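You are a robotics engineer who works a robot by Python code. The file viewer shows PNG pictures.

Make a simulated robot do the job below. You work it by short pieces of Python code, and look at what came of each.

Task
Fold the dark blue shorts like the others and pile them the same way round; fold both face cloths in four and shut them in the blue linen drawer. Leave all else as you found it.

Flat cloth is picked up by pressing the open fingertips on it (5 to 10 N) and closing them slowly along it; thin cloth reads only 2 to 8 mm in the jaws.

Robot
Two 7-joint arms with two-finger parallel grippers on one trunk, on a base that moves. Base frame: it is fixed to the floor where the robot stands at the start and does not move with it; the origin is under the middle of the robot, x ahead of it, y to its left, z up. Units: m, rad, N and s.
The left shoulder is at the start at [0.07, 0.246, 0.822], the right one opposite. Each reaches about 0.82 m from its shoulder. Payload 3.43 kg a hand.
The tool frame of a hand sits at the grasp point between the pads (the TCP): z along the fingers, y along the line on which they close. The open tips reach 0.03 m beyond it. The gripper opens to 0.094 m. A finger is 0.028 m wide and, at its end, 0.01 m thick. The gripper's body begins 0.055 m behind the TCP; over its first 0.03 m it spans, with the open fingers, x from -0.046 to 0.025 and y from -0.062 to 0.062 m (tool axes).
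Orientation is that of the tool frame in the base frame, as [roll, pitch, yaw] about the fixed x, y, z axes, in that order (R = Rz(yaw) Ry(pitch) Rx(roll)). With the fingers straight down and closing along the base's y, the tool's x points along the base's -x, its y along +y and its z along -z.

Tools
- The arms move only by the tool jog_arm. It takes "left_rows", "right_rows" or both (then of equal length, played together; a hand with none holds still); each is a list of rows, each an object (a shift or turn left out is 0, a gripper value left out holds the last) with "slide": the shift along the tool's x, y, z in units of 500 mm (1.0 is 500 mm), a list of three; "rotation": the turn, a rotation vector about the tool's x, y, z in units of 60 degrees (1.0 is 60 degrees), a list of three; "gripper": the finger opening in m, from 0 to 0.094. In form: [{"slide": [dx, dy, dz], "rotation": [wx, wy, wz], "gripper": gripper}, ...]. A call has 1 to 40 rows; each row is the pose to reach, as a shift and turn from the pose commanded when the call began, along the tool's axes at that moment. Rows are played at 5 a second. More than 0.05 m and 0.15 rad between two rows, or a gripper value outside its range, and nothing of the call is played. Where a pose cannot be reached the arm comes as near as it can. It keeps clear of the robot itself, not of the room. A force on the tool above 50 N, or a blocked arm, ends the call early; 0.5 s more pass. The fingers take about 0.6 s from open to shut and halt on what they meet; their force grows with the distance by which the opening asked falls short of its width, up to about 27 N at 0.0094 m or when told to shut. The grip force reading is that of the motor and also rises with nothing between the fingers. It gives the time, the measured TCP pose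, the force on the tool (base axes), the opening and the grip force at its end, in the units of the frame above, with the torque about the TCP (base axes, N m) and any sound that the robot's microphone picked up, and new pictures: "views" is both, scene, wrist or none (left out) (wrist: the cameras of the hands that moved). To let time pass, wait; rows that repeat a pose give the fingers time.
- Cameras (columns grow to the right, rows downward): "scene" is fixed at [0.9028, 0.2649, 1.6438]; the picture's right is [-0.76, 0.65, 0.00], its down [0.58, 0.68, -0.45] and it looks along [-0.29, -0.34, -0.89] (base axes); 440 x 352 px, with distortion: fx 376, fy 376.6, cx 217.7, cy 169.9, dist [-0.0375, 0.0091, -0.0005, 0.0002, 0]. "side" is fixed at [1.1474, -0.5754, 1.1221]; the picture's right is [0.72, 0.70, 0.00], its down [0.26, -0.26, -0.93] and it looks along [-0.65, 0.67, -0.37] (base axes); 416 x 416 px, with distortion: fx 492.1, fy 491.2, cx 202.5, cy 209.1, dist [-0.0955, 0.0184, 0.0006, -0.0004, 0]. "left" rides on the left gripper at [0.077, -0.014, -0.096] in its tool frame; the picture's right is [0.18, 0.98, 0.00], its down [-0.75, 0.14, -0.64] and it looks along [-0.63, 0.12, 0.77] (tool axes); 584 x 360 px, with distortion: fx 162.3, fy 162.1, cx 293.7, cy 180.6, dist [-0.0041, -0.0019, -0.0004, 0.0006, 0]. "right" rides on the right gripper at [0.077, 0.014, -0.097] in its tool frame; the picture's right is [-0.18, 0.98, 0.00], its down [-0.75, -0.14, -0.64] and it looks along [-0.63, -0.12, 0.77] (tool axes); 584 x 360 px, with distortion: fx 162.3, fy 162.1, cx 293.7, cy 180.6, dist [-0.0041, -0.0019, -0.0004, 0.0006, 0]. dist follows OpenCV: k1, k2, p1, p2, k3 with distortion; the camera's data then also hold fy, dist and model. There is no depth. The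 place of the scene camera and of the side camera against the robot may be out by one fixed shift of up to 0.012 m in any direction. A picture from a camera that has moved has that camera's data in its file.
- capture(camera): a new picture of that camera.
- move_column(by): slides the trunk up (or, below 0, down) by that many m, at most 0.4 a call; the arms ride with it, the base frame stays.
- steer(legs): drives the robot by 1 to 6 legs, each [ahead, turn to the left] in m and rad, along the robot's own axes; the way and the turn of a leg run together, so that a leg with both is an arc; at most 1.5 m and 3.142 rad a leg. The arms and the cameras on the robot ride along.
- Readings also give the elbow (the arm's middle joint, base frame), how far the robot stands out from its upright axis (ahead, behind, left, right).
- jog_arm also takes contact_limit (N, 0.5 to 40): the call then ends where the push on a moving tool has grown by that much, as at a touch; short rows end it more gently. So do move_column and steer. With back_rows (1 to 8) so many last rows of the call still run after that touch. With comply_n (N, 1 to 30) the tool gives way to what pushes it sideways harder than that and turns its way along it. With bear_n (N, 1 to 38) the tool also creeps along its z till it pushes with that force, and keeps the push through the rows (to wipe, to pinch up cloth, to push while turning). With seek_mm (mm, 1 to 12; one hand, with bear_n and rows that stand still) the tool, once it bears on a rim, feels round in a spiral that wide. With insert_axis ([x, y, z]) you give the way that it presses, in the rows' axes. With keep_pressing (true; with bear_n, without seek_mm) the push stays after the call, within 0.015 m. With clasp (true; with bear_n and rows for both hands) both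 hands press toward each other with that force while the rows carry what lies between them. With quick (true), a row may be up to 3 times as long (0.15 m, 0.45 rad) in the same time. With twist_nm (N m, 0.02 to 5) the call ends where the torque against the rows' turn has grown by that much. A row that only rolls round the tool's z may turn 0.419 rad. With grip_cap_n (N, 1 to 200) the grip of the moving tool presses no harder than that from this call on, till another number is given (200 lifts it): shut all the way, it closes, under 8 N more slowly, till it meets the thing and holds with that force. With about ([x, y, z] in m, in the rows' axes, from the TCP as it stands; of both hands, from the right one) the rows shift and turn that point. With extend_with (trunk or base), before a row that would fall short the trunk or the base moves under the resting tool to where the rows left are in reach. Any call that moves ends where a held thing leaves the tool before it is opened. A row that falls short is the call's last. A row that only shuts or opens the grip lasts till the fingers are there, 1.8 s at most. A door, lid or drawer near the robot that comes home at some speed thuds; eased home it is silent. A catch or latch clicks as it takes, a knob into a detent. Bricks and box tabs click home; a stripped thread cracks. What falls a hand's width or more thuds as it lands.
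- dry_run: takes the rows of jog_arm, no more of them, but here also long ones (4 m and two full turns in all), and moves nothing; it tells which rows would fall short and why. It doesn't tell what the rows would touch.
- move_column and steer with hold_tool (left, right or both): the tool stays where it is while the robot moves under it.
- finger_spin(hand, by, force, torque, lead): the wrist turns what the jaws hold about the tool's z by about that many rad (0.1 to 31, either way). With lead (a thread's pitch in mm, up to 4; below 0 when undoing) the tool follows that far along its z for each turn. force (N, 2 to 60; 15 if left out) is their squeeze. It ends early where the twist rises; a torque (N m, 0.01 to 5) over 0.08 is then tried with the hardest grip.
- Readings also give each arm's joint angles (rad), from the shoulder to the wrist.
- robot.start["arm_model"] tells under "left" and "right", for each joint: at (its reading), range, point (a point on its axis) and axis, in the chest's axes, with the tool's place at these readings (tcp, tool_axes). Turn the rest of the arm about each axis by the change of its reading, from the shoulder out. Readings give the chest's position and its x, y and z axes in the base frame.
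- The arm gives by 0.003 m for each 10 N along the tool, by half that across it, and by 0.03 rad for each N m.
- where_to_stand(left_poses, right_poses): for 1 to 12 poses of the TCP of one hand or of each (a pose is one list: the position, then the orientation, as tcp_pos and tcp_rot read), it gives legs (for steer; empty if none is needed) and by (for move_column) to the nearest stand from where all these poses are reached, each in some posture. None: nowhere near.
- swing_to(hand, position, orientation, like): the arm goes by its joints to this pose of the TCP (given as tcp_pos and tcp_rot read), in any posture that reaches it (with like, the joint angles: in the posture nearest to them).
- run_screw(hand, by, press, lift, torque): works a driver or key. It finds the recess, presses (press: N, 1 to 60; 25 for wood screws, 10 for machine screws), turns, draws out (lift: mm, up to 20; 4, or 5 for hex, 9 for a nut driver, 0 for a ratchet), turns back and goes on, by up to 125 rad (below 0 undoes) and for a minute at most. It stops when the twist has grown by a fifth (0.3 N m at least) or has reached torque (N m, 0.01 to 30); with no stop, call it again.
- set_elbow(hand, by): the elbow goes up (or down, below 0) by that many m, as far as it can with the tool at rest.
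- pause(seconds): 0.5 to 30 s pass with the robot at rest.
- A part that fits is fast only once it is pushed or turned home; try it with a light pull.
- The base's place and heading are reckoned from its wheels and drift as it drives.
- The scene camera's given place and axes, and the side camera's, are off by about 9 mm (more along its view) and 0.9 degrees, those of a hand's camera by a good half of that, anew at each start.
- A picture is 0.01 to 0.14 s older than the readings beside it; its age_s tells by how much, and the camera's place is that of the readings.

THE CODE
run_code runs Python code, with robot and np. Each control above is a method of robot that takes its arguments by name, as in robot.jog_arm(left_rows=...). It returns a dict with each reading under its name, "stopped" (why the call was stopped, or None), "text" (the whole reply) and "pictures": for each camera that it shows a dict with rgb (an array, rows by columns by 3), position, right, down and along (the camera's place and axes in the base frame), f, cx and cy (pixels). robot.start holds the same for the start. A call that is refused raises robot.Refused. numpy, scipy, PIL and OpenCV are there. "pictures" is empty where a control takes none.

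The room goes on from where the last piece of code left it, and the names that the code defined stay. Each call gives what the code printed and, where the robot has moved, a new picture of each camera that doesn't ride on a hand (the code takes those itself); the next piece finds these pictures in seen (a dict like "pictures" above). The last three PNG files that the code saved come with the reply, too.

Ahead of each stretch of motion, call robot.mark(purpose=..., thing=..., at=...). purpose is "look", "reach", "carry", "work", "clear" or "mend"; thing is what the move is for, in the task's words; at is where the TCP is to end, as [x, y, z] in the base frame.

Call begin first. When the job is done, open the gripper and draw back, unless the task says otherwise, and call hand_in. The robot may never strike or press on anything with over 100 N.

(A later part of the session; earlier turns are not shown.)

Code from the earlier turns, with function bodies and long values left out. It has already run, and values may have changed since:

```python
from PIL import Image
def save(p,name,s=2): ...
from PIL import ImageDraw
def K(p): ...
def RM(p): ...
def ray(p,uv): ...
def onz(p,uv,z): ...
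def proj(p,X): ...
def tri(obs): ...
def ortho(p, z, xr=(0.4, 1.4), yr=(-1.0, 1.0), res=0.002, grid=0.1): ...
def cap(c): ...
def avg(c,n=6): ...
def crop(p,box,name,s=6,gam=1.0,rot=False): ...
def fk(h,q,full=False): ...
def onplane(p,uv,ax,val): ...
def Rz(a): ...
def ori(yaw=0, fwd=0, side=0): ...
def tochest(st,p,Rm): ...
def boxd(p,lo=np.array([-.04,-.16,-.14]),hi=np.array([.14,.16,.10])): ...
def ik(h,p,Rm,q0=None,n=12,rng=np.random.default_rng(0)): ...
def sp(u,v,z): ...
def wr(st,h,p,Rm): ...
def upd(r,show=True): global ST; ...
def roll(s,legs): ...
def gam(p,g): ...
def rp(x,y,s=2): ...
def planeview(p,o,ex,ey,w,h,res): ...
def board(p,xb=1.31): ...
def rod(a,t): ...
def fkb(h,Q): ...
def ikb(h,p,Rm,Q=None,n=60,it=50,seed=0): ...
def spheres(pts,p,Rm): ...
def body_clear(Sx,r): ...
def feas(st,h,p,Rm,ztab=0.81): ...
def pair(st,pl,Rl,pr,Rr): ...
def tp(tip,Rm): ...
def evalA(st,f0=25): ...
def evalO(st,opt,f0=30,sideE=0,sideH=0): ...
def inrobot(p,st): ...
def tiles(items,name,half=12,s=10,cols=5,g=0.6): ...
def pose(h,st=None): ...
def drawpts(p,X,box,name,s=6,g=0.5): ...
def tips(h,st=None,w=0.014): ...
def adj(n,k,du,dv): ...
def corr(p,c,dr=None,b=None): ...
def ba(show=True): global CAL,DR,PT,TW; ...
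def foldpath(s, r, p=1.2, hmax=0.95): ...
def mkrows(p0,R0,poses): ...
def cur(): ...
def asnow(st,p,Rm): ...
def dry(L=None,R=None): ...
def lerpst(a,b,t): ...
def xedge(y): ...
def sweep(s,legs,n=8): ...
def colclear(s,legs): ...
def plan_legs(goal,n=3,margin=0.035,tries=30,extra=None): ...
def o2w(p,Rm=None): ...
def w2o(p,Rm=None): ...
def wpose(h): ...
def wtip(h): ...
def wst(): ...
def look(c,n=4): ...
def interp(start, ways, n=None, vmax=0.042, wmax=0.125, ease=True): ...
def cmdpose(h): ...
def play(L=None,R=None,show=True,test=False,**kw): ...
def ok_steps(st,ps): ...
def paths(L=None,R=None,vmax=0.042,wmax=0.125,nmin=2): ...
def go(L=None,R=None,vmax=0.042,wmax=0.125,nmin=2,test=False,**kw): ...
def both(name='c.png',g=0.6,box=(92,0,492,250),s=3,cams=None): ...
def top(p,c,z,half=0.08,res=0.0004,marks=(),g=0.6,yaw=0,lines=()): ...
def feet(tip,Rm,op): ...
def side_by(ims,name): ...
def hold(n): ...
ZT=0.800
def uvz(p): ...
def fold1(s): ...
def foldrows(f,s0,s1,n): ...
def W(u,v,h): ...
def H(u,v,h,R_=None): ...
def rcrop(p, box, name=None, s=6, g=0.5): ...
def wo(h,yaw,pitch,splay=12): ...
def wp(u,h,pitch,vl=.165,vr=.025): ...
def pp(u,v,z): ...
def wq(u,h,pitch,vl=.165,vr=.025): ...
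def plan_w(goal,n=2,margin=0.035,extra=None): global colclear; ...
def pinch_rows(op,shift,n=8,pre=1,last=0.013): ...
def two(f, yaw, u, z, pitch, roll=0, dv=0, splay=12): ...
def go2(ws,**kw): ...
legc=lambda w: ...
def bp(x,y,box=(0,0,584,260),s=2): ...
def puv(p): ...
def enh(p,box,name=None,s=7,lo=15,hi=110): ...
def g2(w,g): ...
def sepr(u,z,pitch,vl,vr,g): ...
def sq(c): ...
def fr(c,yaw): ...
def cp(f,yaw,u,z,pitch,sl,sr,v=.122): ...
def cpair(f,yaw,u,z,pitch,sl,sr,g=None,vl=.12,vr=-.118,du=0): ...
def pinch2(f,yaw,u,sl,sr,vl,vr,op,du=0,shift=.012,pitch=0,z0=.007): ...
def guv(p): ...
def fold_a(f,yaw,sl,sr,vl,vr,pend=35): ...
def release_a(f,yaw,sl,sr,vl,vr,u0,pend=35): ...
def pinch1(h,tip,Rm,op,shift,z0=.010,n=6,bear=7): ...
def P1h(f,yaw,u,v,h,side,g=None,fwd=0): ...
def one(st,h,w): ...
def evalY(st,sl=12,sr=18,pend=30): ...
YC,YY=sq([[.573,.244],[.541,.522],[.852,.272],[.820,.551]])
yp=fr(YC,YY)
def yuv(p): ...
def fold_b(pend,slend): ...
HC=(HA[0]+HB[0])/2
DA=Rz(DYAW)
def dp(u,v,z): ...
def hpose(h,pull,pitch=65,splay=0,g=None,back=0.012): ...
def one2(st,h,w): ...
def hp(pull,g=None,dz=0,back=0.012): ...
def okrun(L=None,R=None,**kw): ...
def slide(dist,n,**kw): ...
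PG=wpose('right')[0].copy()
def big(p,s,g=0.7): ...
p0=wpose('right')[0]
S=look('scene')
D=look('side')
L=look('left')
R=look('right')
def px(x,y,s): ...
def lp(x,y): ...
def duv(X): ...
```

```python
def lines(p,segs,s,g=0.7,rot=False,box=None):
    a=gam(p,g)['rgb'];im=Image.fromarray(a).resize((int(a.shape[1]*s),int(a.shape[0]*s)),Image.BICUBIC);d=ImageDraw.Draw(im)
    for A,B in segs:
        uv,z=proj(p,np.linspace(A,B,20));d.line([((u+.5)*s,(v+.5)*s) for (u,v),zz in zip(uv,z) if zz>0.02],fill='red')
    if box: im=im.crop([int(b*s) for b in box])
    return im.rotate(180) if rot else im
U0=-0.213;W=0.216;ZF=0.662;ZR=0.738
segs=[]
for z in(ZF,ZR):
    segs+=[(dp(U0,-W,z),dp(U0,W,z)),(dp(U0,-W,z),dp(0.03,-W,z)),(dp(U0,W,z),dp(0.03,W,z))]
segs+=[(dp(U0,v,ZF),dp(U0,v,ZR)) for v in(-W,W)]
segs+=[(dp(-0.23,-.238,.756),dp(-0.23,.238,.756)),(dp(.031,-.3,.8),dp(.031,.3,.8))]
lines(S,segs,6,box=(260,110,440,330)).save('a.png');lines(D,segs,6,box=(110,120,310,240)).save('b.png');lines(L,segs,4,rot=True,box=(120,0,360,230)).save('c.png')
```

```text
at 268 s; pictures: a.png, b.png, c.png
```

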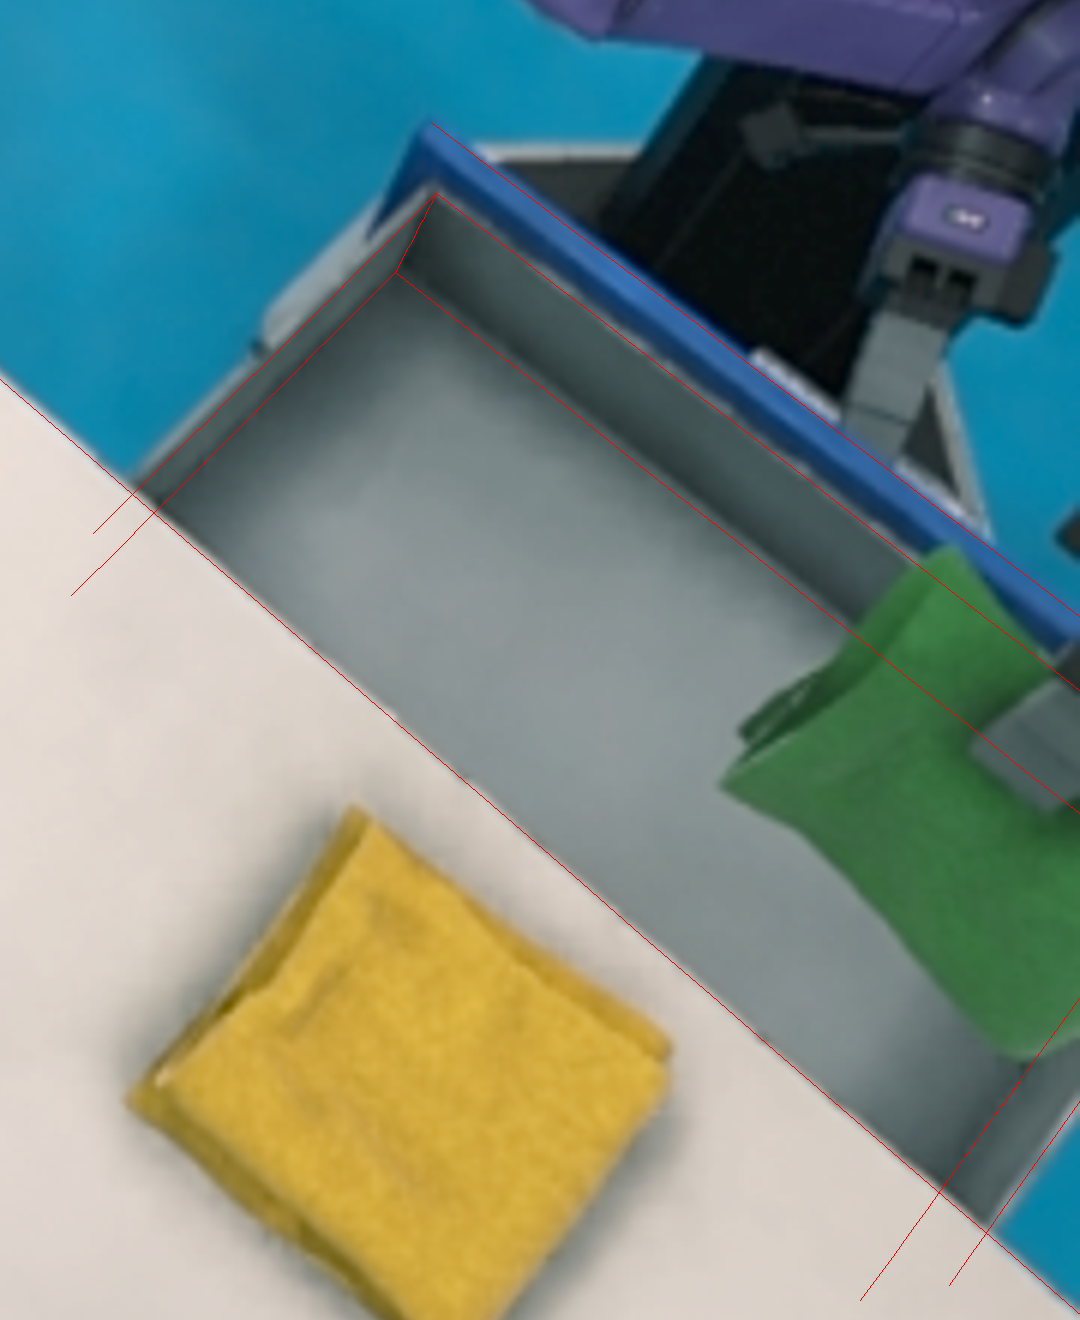

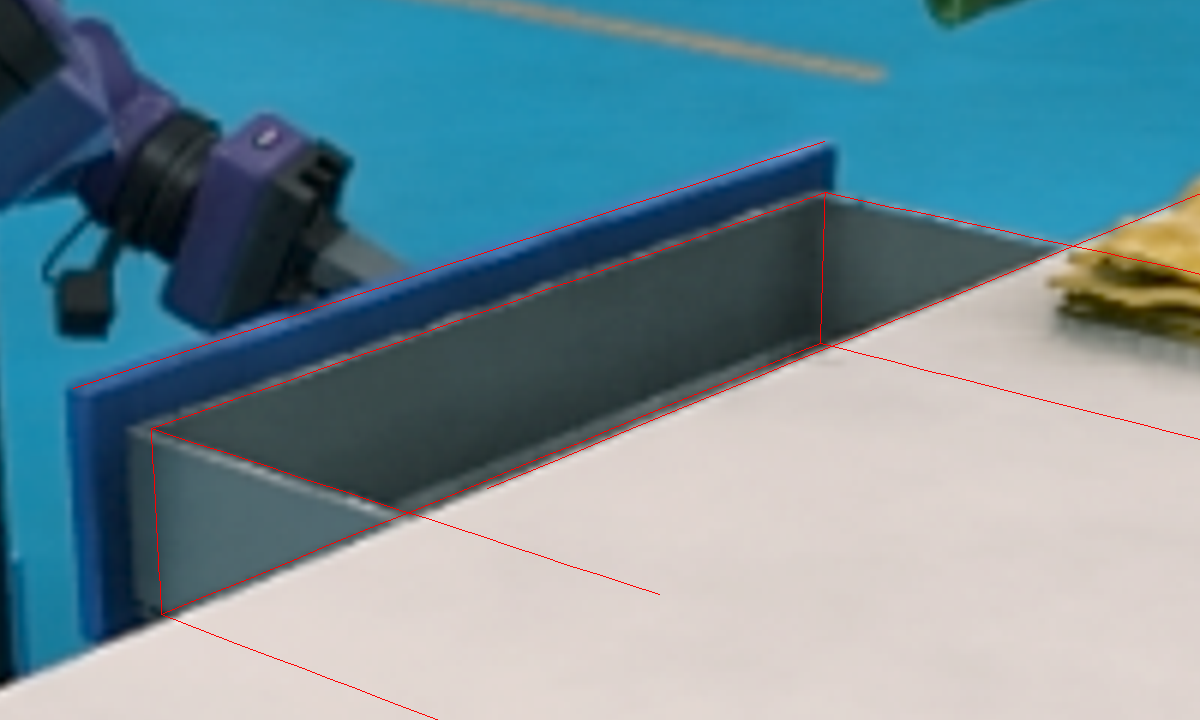

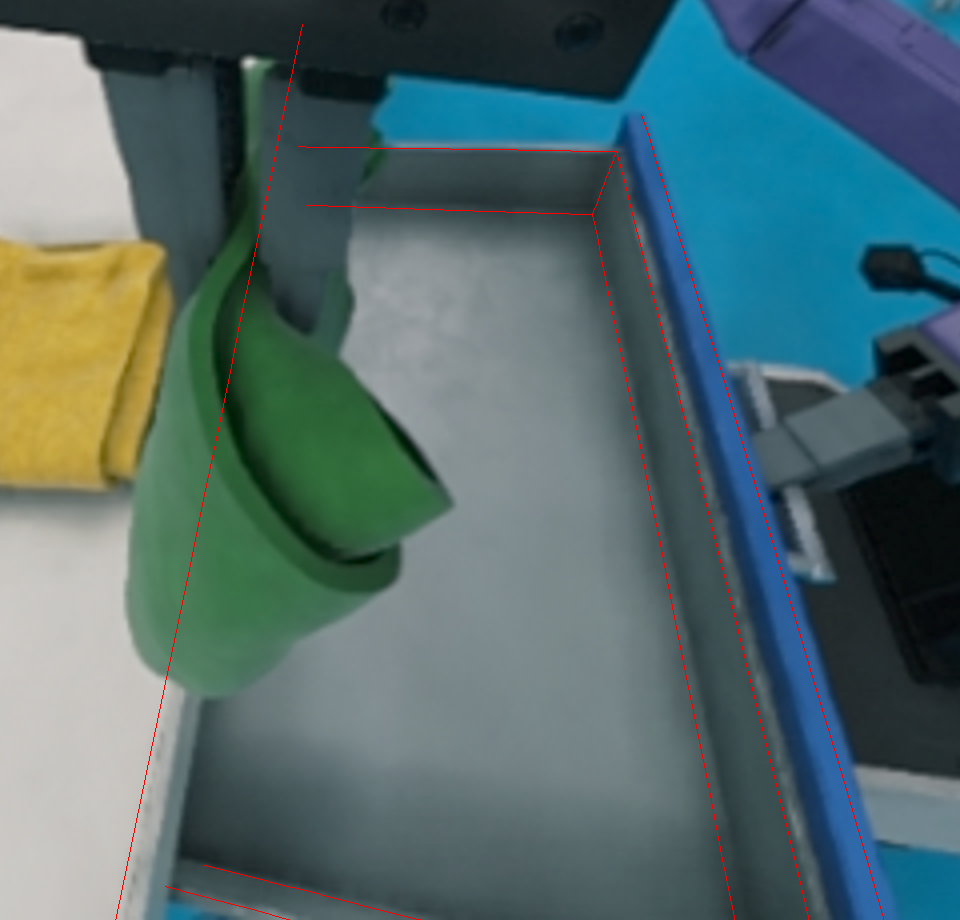

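```python
def lw(u,v,z,pit,g=None,yaw=4.2,spl=0):
    Rm=wo('left',yaw,pit,spl);return (tp(dp(u,v,z),Rm),Rm,g)
def bodyclear(w):
    p,Rm=w[0],w[1];out=[]
    for y in(-.062,.062):
        for zz in(-.055,-.085):
            out.append(duv(p+Rm@[0,y,zz])[[0,2]])
    return np.array(out).round(3).tolist()
V=0.09
down=[lw(-.048,.086,.90,12,yaw=5),lw(-.038,V,.785,18,yaw=6)]
lay=[lw(-.050,V,.752,19,yaw=6),lw(-.088,V,.708,17,yaw=6),lw(-.113,V,.678,15,yaw=6)]
rel=[lw(-.132,V,.683,6,.052,yaw=6),lw(-.150,V,.712,3,.058,yaw=6),lw(-.14,V-.01,.80,5,.058,yaw=6)]
for w in down+lay+rel: print(bodyclear(w))
ok=okrun(down+lay+rel)
if ok:
    robot.mark(purpose='carry',thing='green face cloth',at=[float(x) for x in np.ravel(w2o(lay[-1][0]))[:3]])
    go(down,vmax=0.03)
    S=look('scene');D=look('side');L=look('left')
    lines(S,[],5,box=(260,110,440,330)).save('a.png');lines(D,[],5,box=(110,60,340,240)).save('b.png');both('c.png',box=(92,0,492,300),s=3,cams=[L])
```

```text
[[-0.126, 0.97], [-0.132, 1.0], [-0.005, 0.996], [-0.011, 1.025]]
[[-0.123, 0.847], [-0.132, 0.875], [-0.005, 0.885], [-0.015, 0.914]]
[[-0.136, 0.812], [-0.146, 0.84], [-0.019, 0.853], [-0.029, 0.881]]
[[-0.172, 0.771], [-0.181, 0.8], [-0.054, 0.807], [-0.062, 0.836]]
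[[-0.195, 0.744], [-0.203, 0.773], [-0.075, 0.776], [-0.083, 0.805]]
[[-0.202, 0.761], [-0.206, 0.791], [-0.079, 0.774], [-0.082, 0.804]]
[[-0.216, 0.794], [-0.218, 0.824], [-0.093, 0.8], [-0.094, 0.83]]
[[-0.209, 0.879], [-0.212, 0.909], [-0.086, 0.89], [-0.088, 0.92]]
16 rows
every row is in reach
t 270.7 stopped: None base [-0.0139, 0.1507, 0.122] chest z 1.1038
  left [0.4329, 0.3896, 0.8141] [2.831, -0.002, 1.71] F [0.3, 0.2, -0.1] op 0.0114 g 21.1 elb [0.164, 0.643, 1.007]
  right [0.2064, 0.269, 0.7102] [-2.035, 0.157, -1.155] F [12.5, -2.1, -4.4] op 0.0118 g 27.6 elb [0.293, -0.021, 0.906]
  >> left joints allow a turn about the tool's z of: [2.967, -2.967]
at 271 s; pictures: scene, side, a.png, b.png, c.png
```

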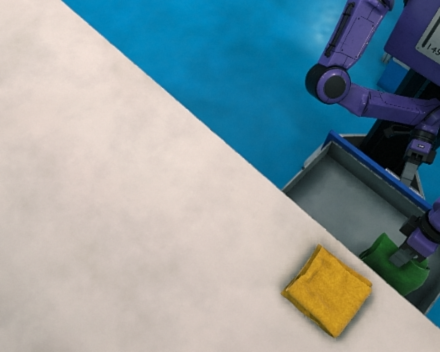

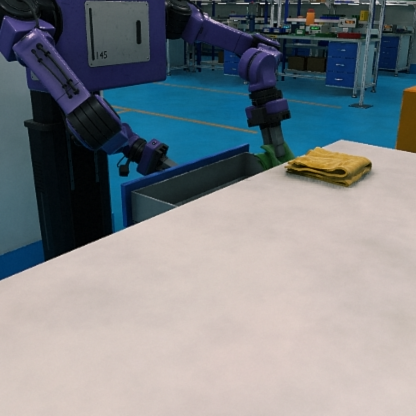

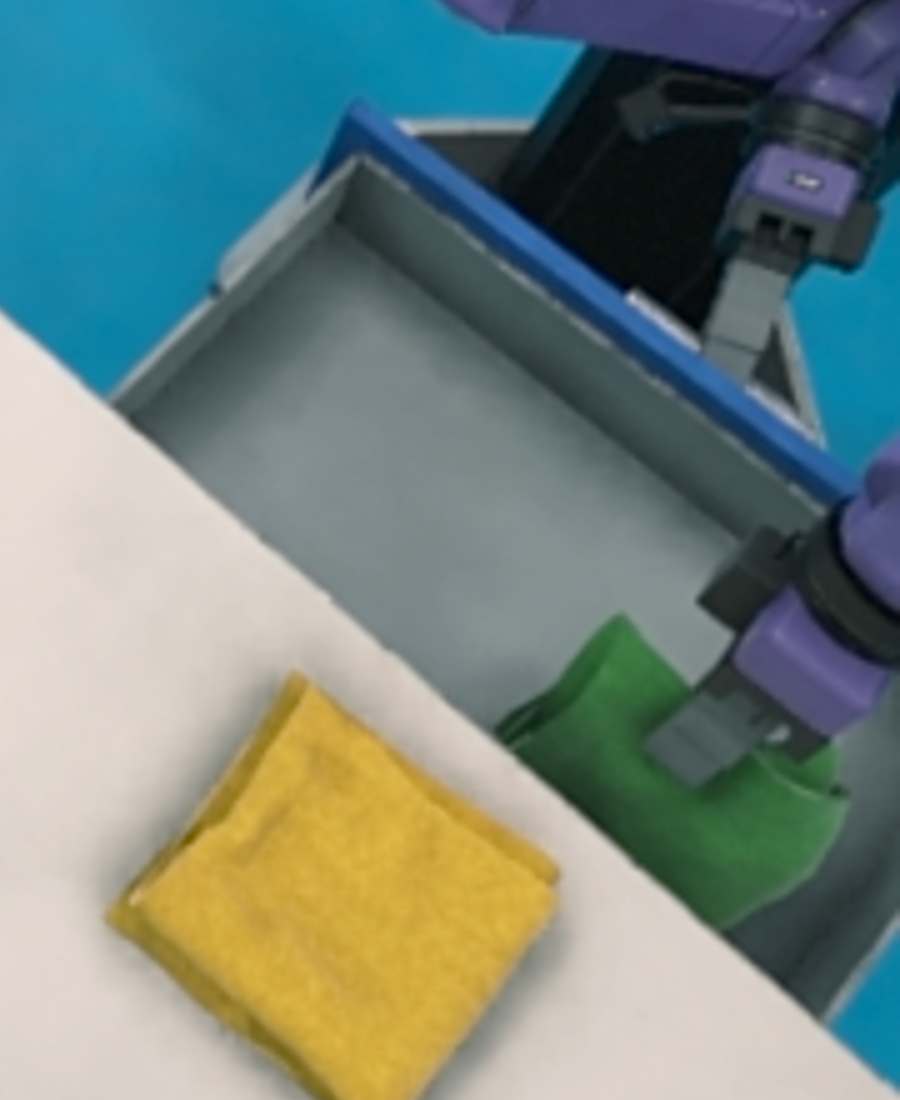

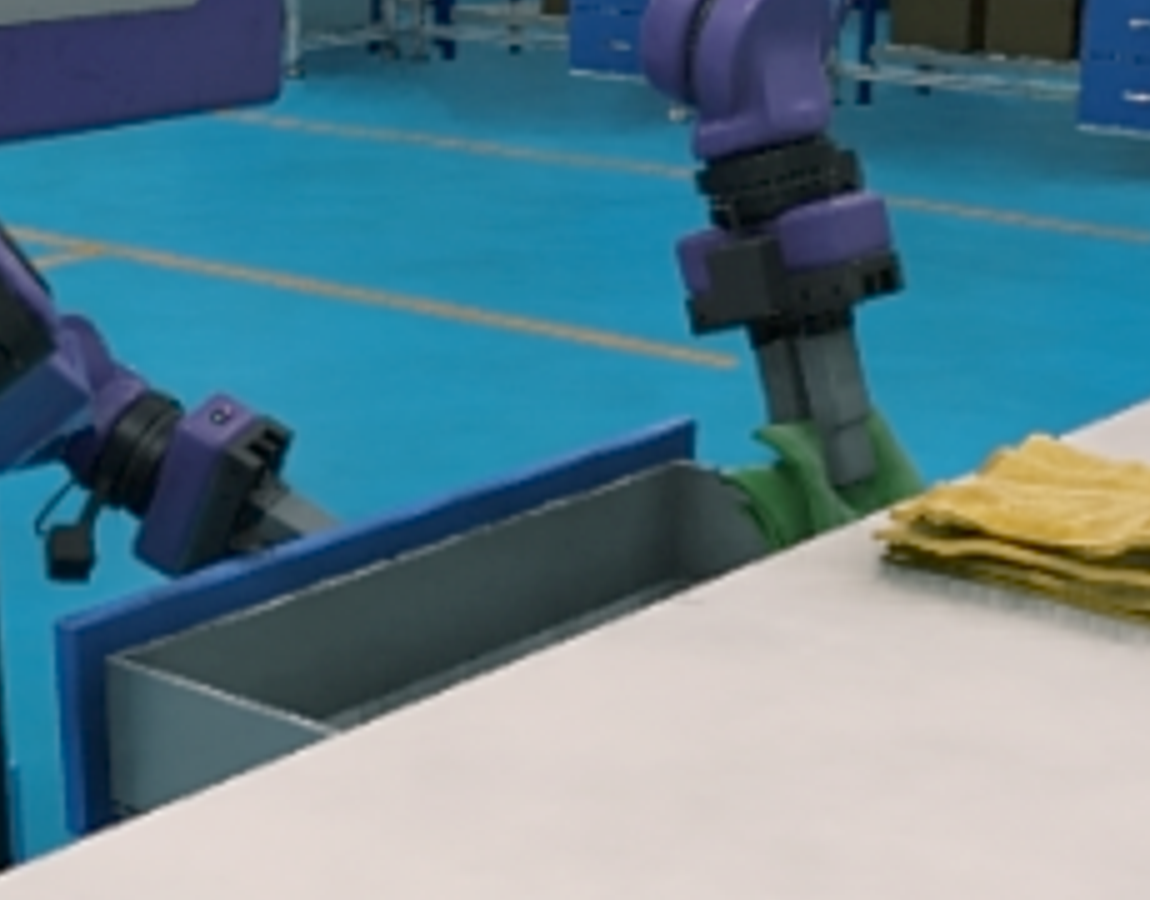

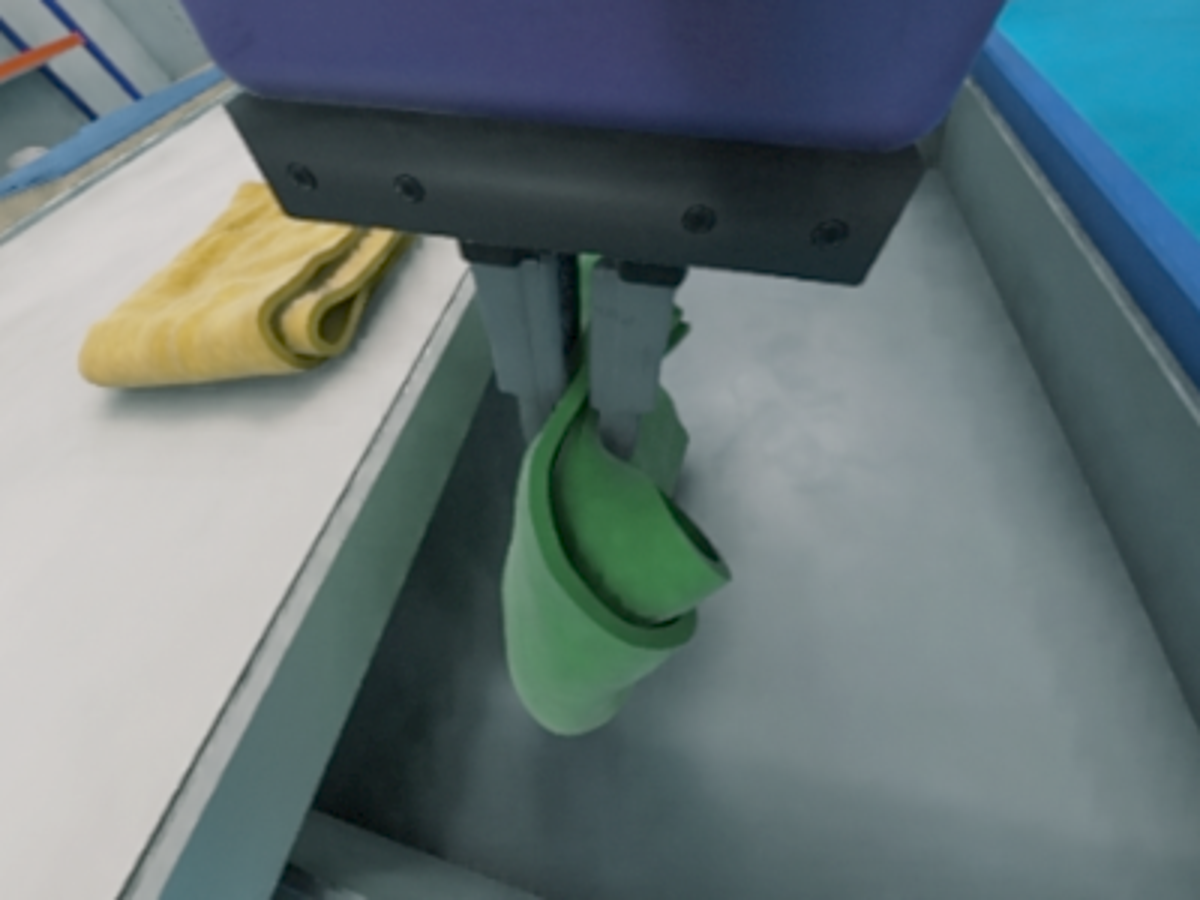

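```python
go(lay,vmax=0.014,contact_limit=8)
print(duv(wtip('left')))
S=look('scene');D=look('side');L=look('left')
lines(S,[],5,box=(260,110,440,330)).save('a.png');lines(D,[],5,box=(110,60,340,240)).save('b.png');both('c.png',box=(92,0,492,300),s=3,cams=[L])
```

```text
t 277.1 stopped: None base [-0.0139, 0.1507, 0.122] chest z 1.1043
  left [0.3602, 0.3819, 0.7106] [2.869, 0.0, 1.709] F [1.5, 0.0, 6.0] op 0.0112 g 21.8 elb [0.13, 0.646, 0.978]
  right [0.2061, 0.269, 0.7103] [-2.035, 0.157, -1.155] F [11.9, -1.7, -4.4] op 0.0118 g 27.0 elb [0.293, -0.021, 0.907]
  >> left joints allow a turn about the tool's z of: [3.316, -2.967]
[-0.1132  0.09    0.6817]
at 277 s; pictures: scene, side, a.png, b.png, c.png
```

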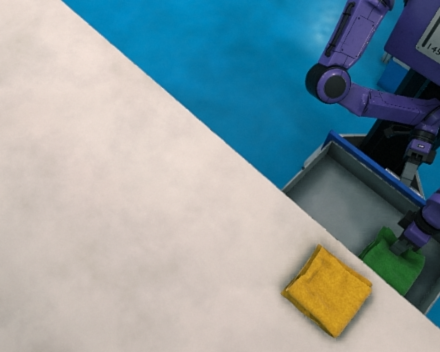

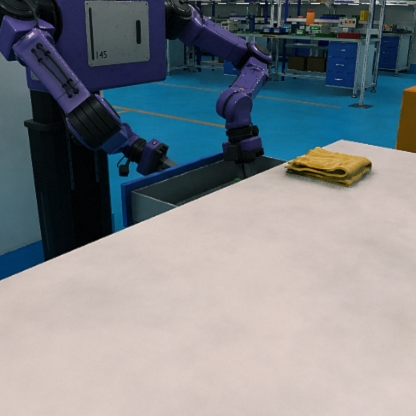

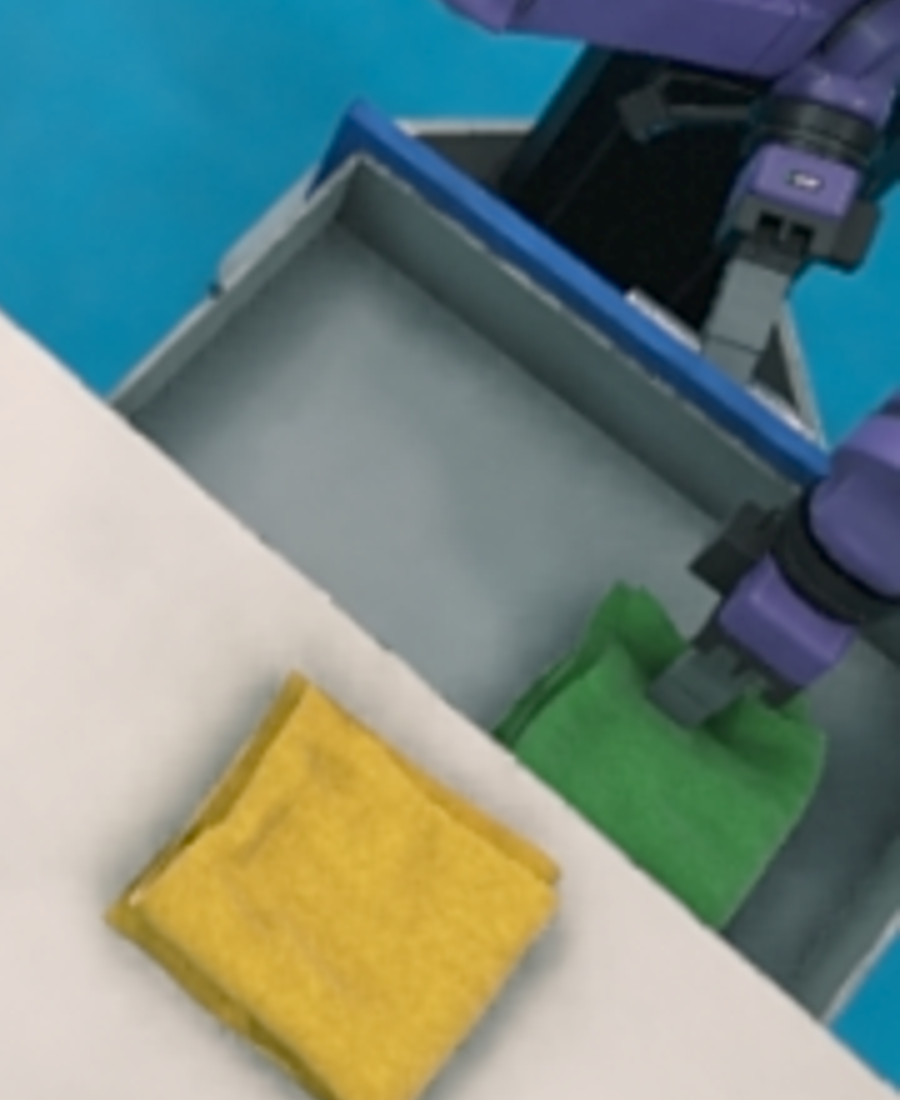

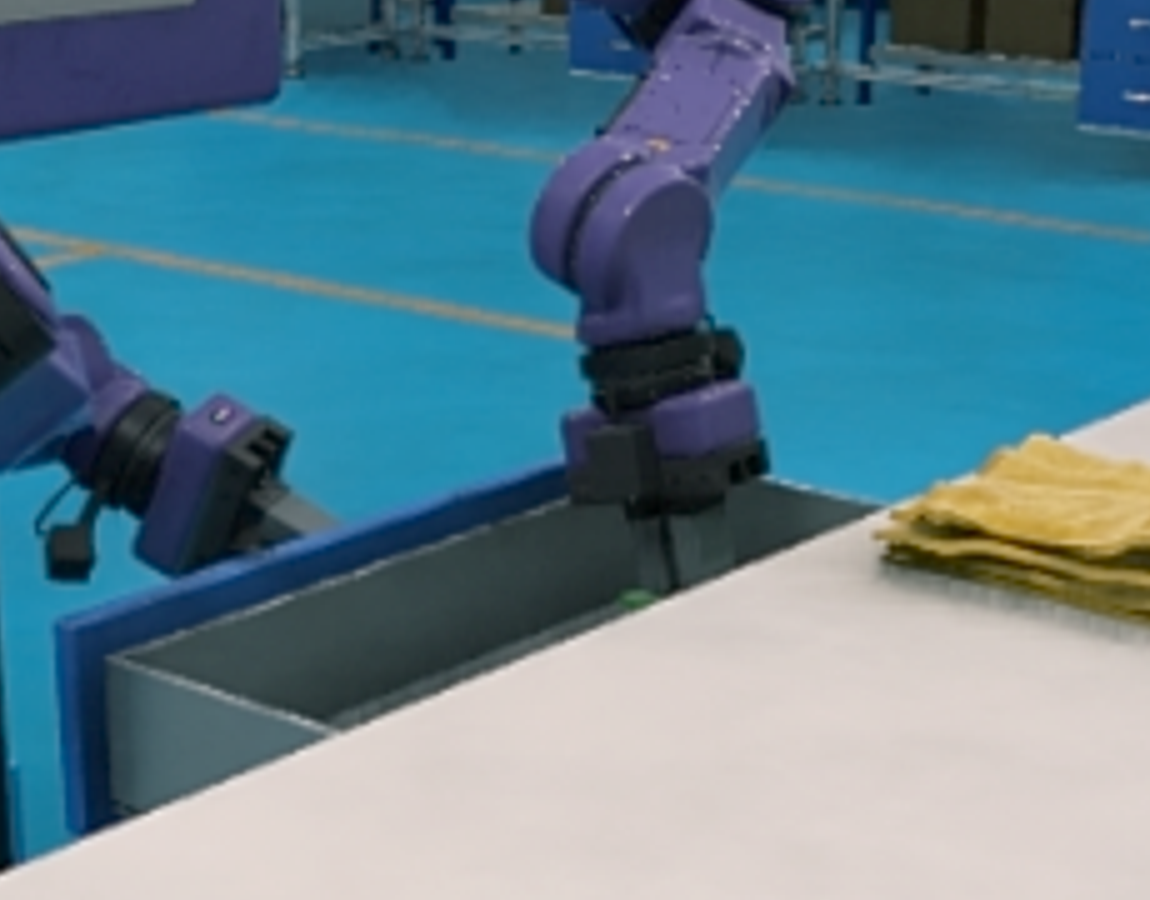

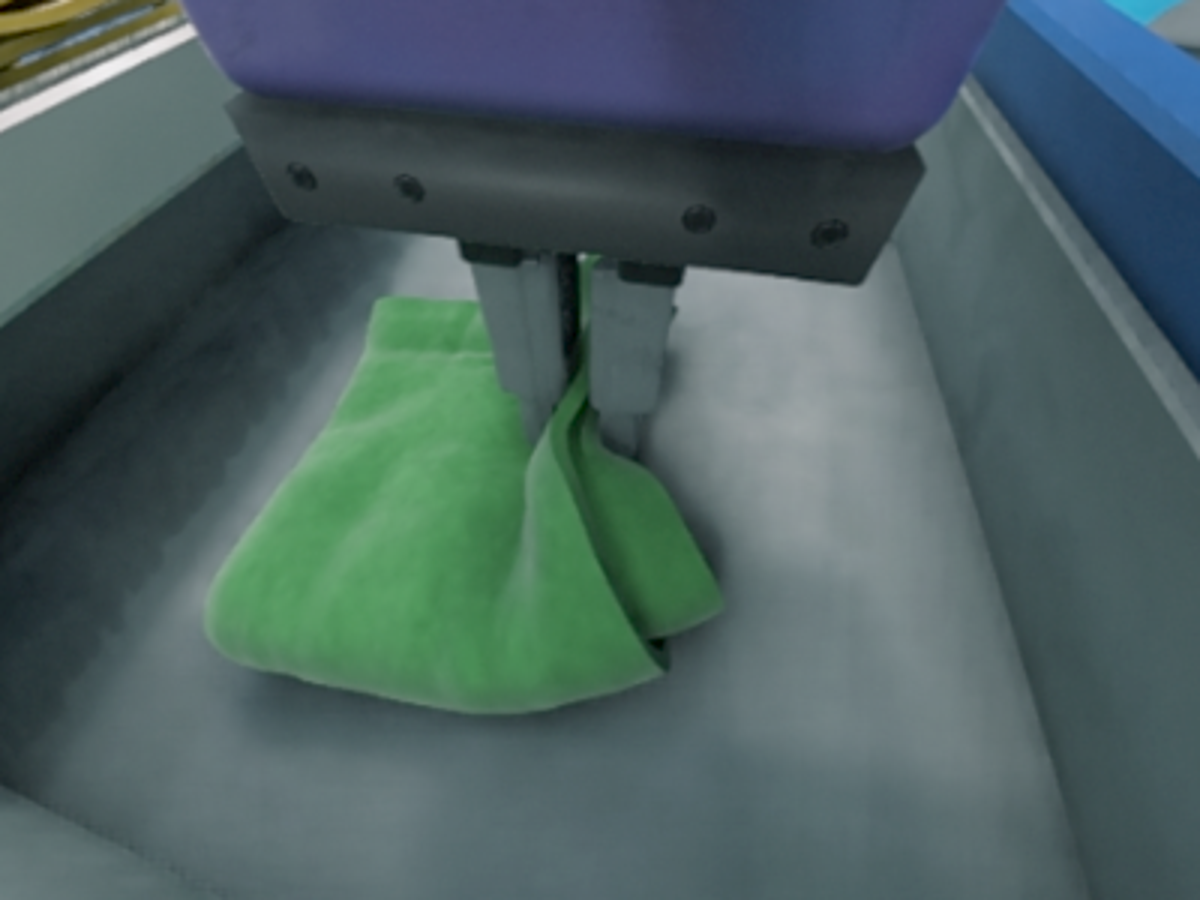

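```python
rel1=[lw(-.115,V,.686,13,.020,yaw=6),lw(-.132,V,.690,6,.052,yaw=6),lw(-.150,V,.714,3,.058,yaw=6)]
rel2=[lw(-.14,V-.01,.80,5,.058,yaw=6)]
print('YY',YY,[duv(yp(u,v,.8)) for u,v in[(-.14,-.143),(-.14,0),(0,0),(0,-.143)]])
if okrun(rel1+rel2):
    robot.mark(purpose='clear',thing='green face cloth',at=[float(x) for x in np.ravel(w2o(rel2[-1][0]))[:3]])
    a,_=paths(rel1,None,0.008,0.05,2)
    print(len(a))
    b=[]
    p,Rm=a[-1][0],a[-1][1]
    for t in(0.15,0.4,0.7,0.92,1):
        q=lw(-.150+.01*t,V-.01*t,.714+.086*t,3+2*t,.058,yaw=6);b.append(q)
    play(a+b)
    S=look('scene');D=look('side');L=look('left')
    lines(S,[],5,box=(260,110,440,330)).save('a.png');top(L,dp(-.07,.07,0),.682,half=.14,res=.0004,yaw=4.2).save('b.png');both('c.png',box=(92,0,492,300),s=3,cams=[L])
```

```text
YY 6.193588177758313 [array([ 0.0661, -0.0593,  0.8   ]), array([0.0611, 0.0836, 0.8   ]), array([0.201 , 0.0885, 0.8   ]), array([ 0.206 , -0.0544,  0.8   ])]
5 rows
every row is in reach
9
t 280.5 stopped: None base [-0.0139, 0.1507, 0.122] chest z 1.1032
  left [0.3388, 0.3699, 0.8314] [3.058, 0.0, 1.71] F [-0.5, 0.2, -0.5] op 0.0566 g 0.0 elb [0.15, 0.656, 1.023]
  right [0.206, 0.269, 0.7103] [-2.035, 0.157, -1.154] F [11.3, -2.2, -5.0] op 0.0118 g 27.0 elb [0.293, -0.021, 0.906]
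  >> left joints allow a turn about the tool's z of: [3.316, -2.618]
at 281 s; pictures: scene, side, a.png, b.png, c.png
```

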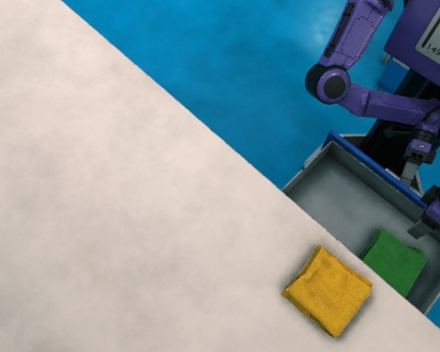

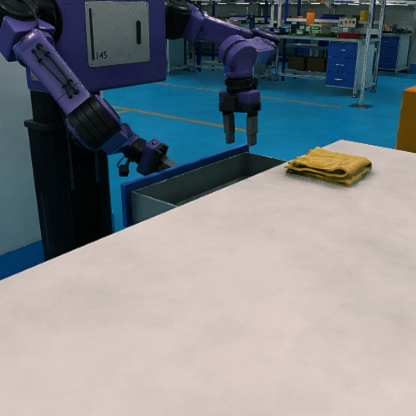

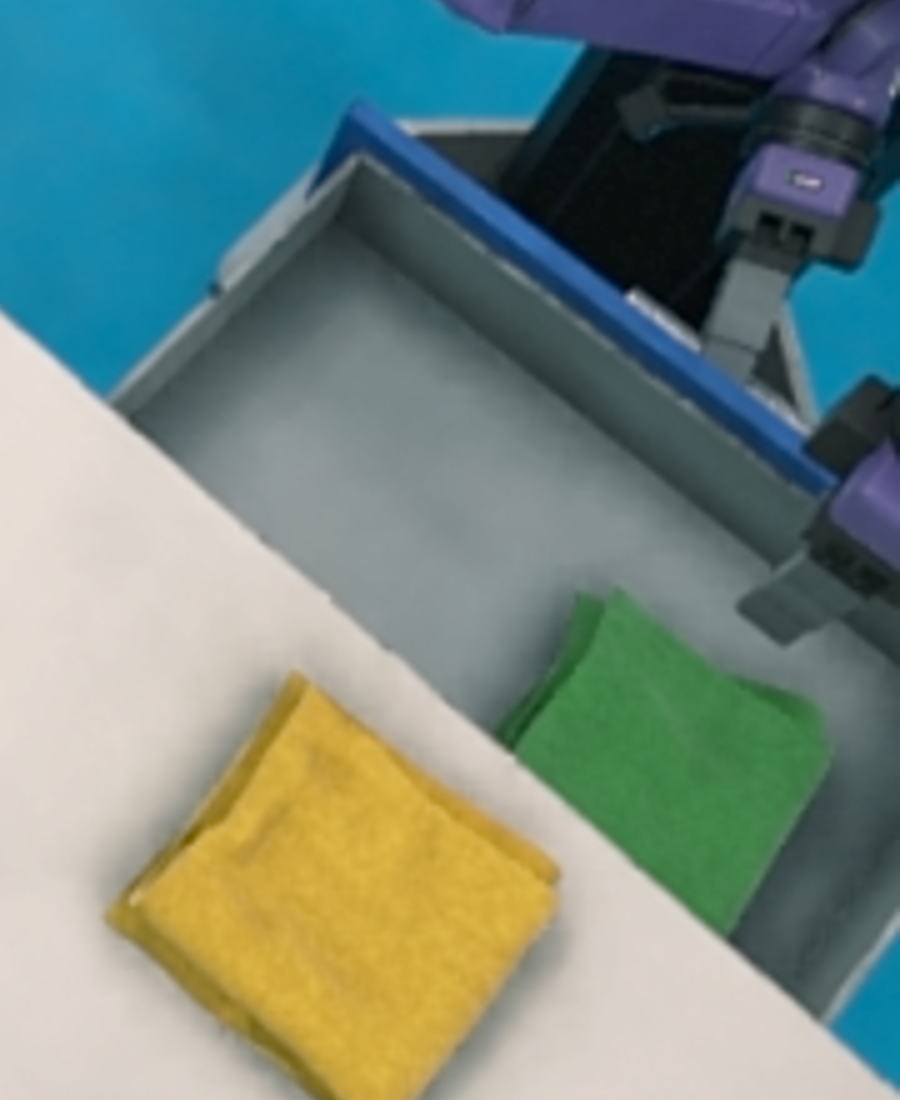

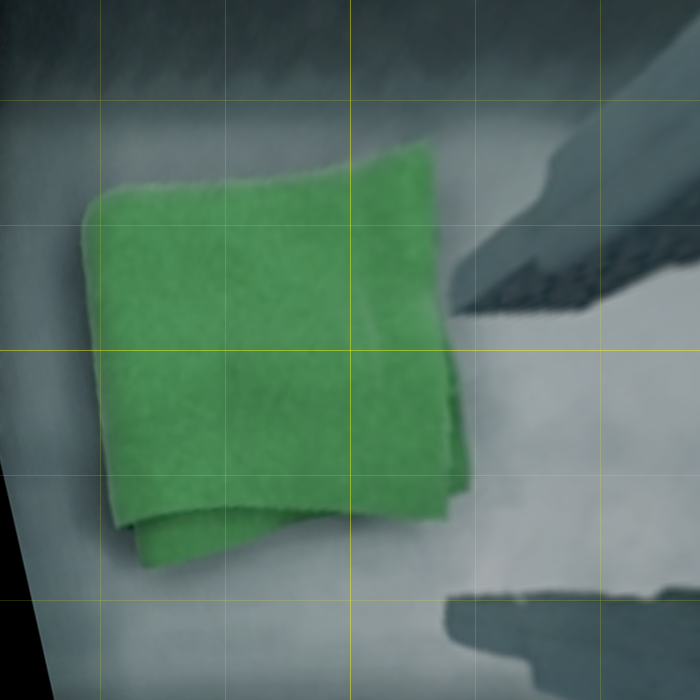

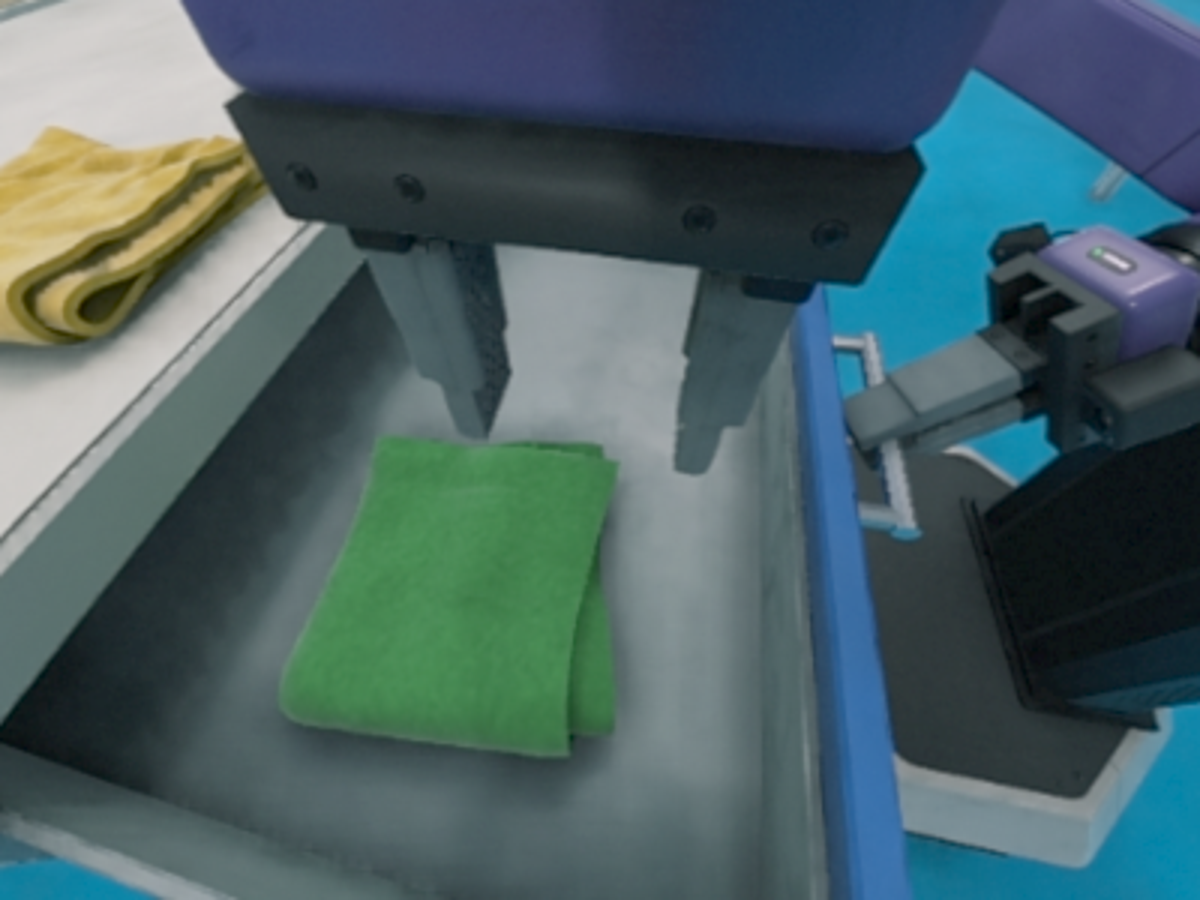

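```python
OP=0.058
RY=wo('left',YY,9,0);tipY=yp(-.112,-.078,ZT+.005)
hov=tipY-RY[:,2]*0.05
app=[lw(-.03,.04,.868,8,OP,yaw=6),(tp(hov,RY),RY,OP)]
pin=[(tp(tipY,RY),RY,OP),(tp(tipY+RY[:,1]*.019,RY),RY,0.0)]
print(duv(tipY),duv(hov))
V2=-0.10
carry=[lw(.125,.005,.85,9,yaw=6),lw(.135,.0,.90,9,yaw=6),lw(.10,-.02,.935,10,yaw=6),lw(-.03,V2+.01,.925,12,yaw=5),lw(-.048,V2,.88,13,yaw=5),lw(-.038,V2,.785,18,yaw=5)]
lay2=[lw(-.050,V2,.752,19,yaw=5),lw(-.088,V2,.708,17,yaw=5),lw(-.113,V2,.681,15,yaw=5)]
ok=okrun(app+pin+carry+lay2)
if ok:
    robot.mark(purpose='reach',thing='yellow face cloth',at=[float(x) for x in np.ravel(w2o(tp(tipY,RY)))[:3]])
    go(app,vmax=0.038)
    S=look('scene');D=look('side');L=look('left')
    fm=[tipY+RY[:,1]*a+RY[:,0]*b for a in(-OP/2,OP/2,-OP/2-.01,OP/2+.01) for b in(-.014,.014)]
    side_by([top(S,yp(-.08,-.07,0),ZT+.015,half=.11,res=.0004,yaw=YY,marks=fm),top(L,yp(-.08,-.07,0),ZT+.015,half=.11,res=.0004,yaw=YY,marks=fm)],'a.png')
    both('c.png',box=(92,0,492,300),s=3,cams=[L])
```

```text
[0.0918 0.0066 0.805 ] [0.084  0.0063 0.8544]
30 rows
every row is in reach
t 282.7 stopped: None base [-0.0139, 0.1507, 0.122] chest z 1.1039
  left [0.5676, 0.3204, 0.8857] [2.986, -0.002, 1.71] F [-0.2, 0.1, -0.3] op 0.0566 g 0.0 elb [0.28, 0.528, 1.033]
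  right [0.2059, 0.269, 0.7103] [-2.035, 0.155, -1.155] F [10.8, -2.4, -4.4] op 0.0118 g 26.6 elb [0.292, -0.021, 0.906]
  >> left joints allow a turn about the tool's z of: [2.967, -3.142]
at 283 s; pictures: scene, side, a.png, c.png
```

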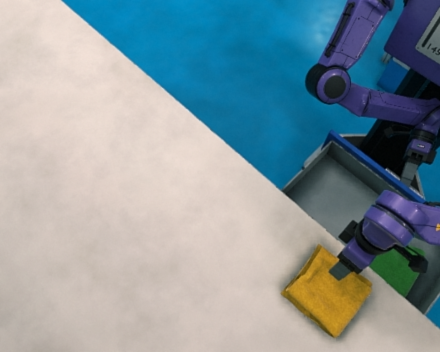

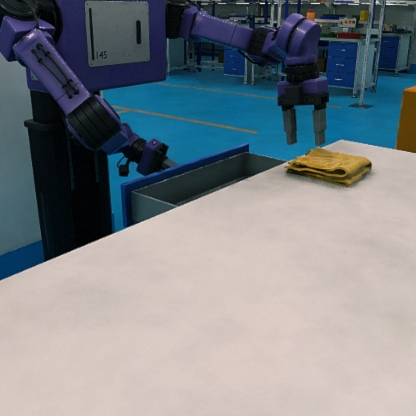

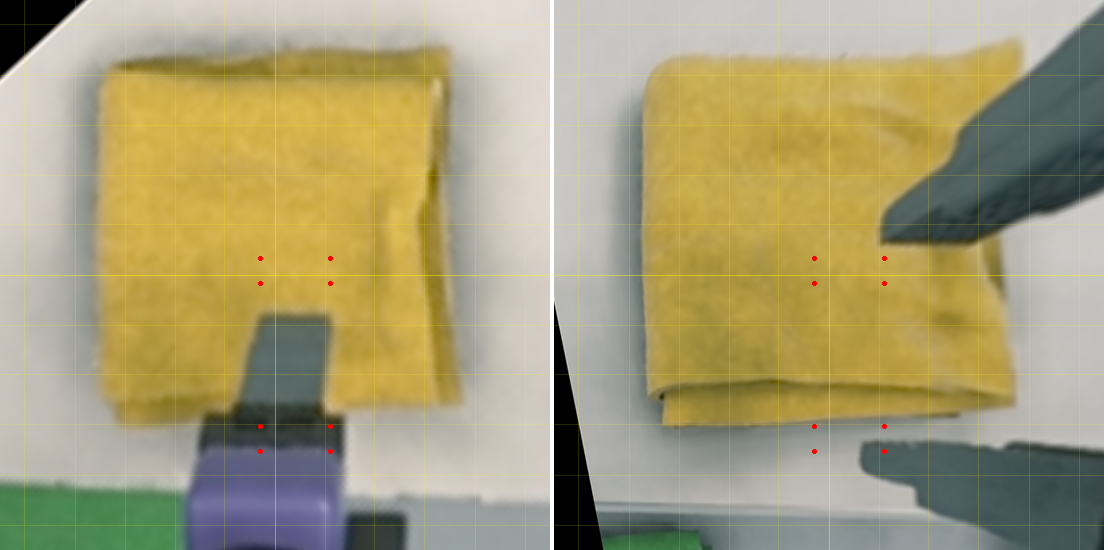

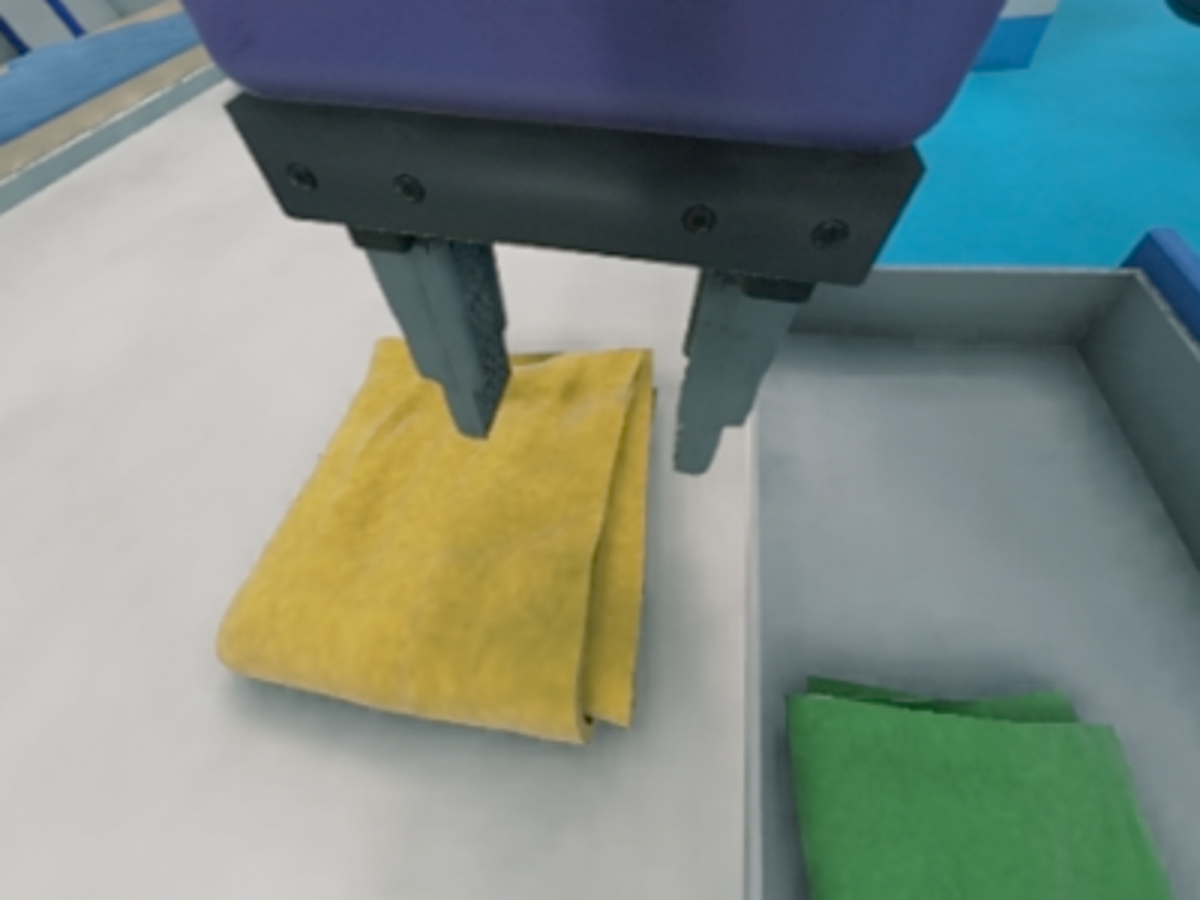

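```python
r=pinch1('left',tipY,RY,OP,.019,z0=.009,n=8,bear=8)
print(duv(wtip('left')))
S=look('scene');D=look('side');L=look('left')
lines(D,[],6,box=(240,90,400,210)).save('b.png');both('c.png',box=(92,0,492,300),s=3,cams=[L])
```

```text
t 288.3 stopped: None base [-0.0139, 0.1507, 0.122] chest z 1.1033
  left [0.5937, 0.3239, 0.841] [2.981, 0.0, 1.714] F [-0.9, 0.0, 6.5] op 0.0124 g 25.5 elb [0.285, 0.507, 1.02]
  right [0.2057, 0.2689, 0.7103] [-2.035, 0.157, -1.155] F [11.7, -1.7, -5.2] op 0.0118 g 26.7 elb [0.293, -0.021, 0.906]
  >> left joints allow a turn about the tool's z of: [2.793, -3.142]
[0.1094 0.0069 0.8114]
at 288 s; pictures: scene, side, b.png, c.png
```

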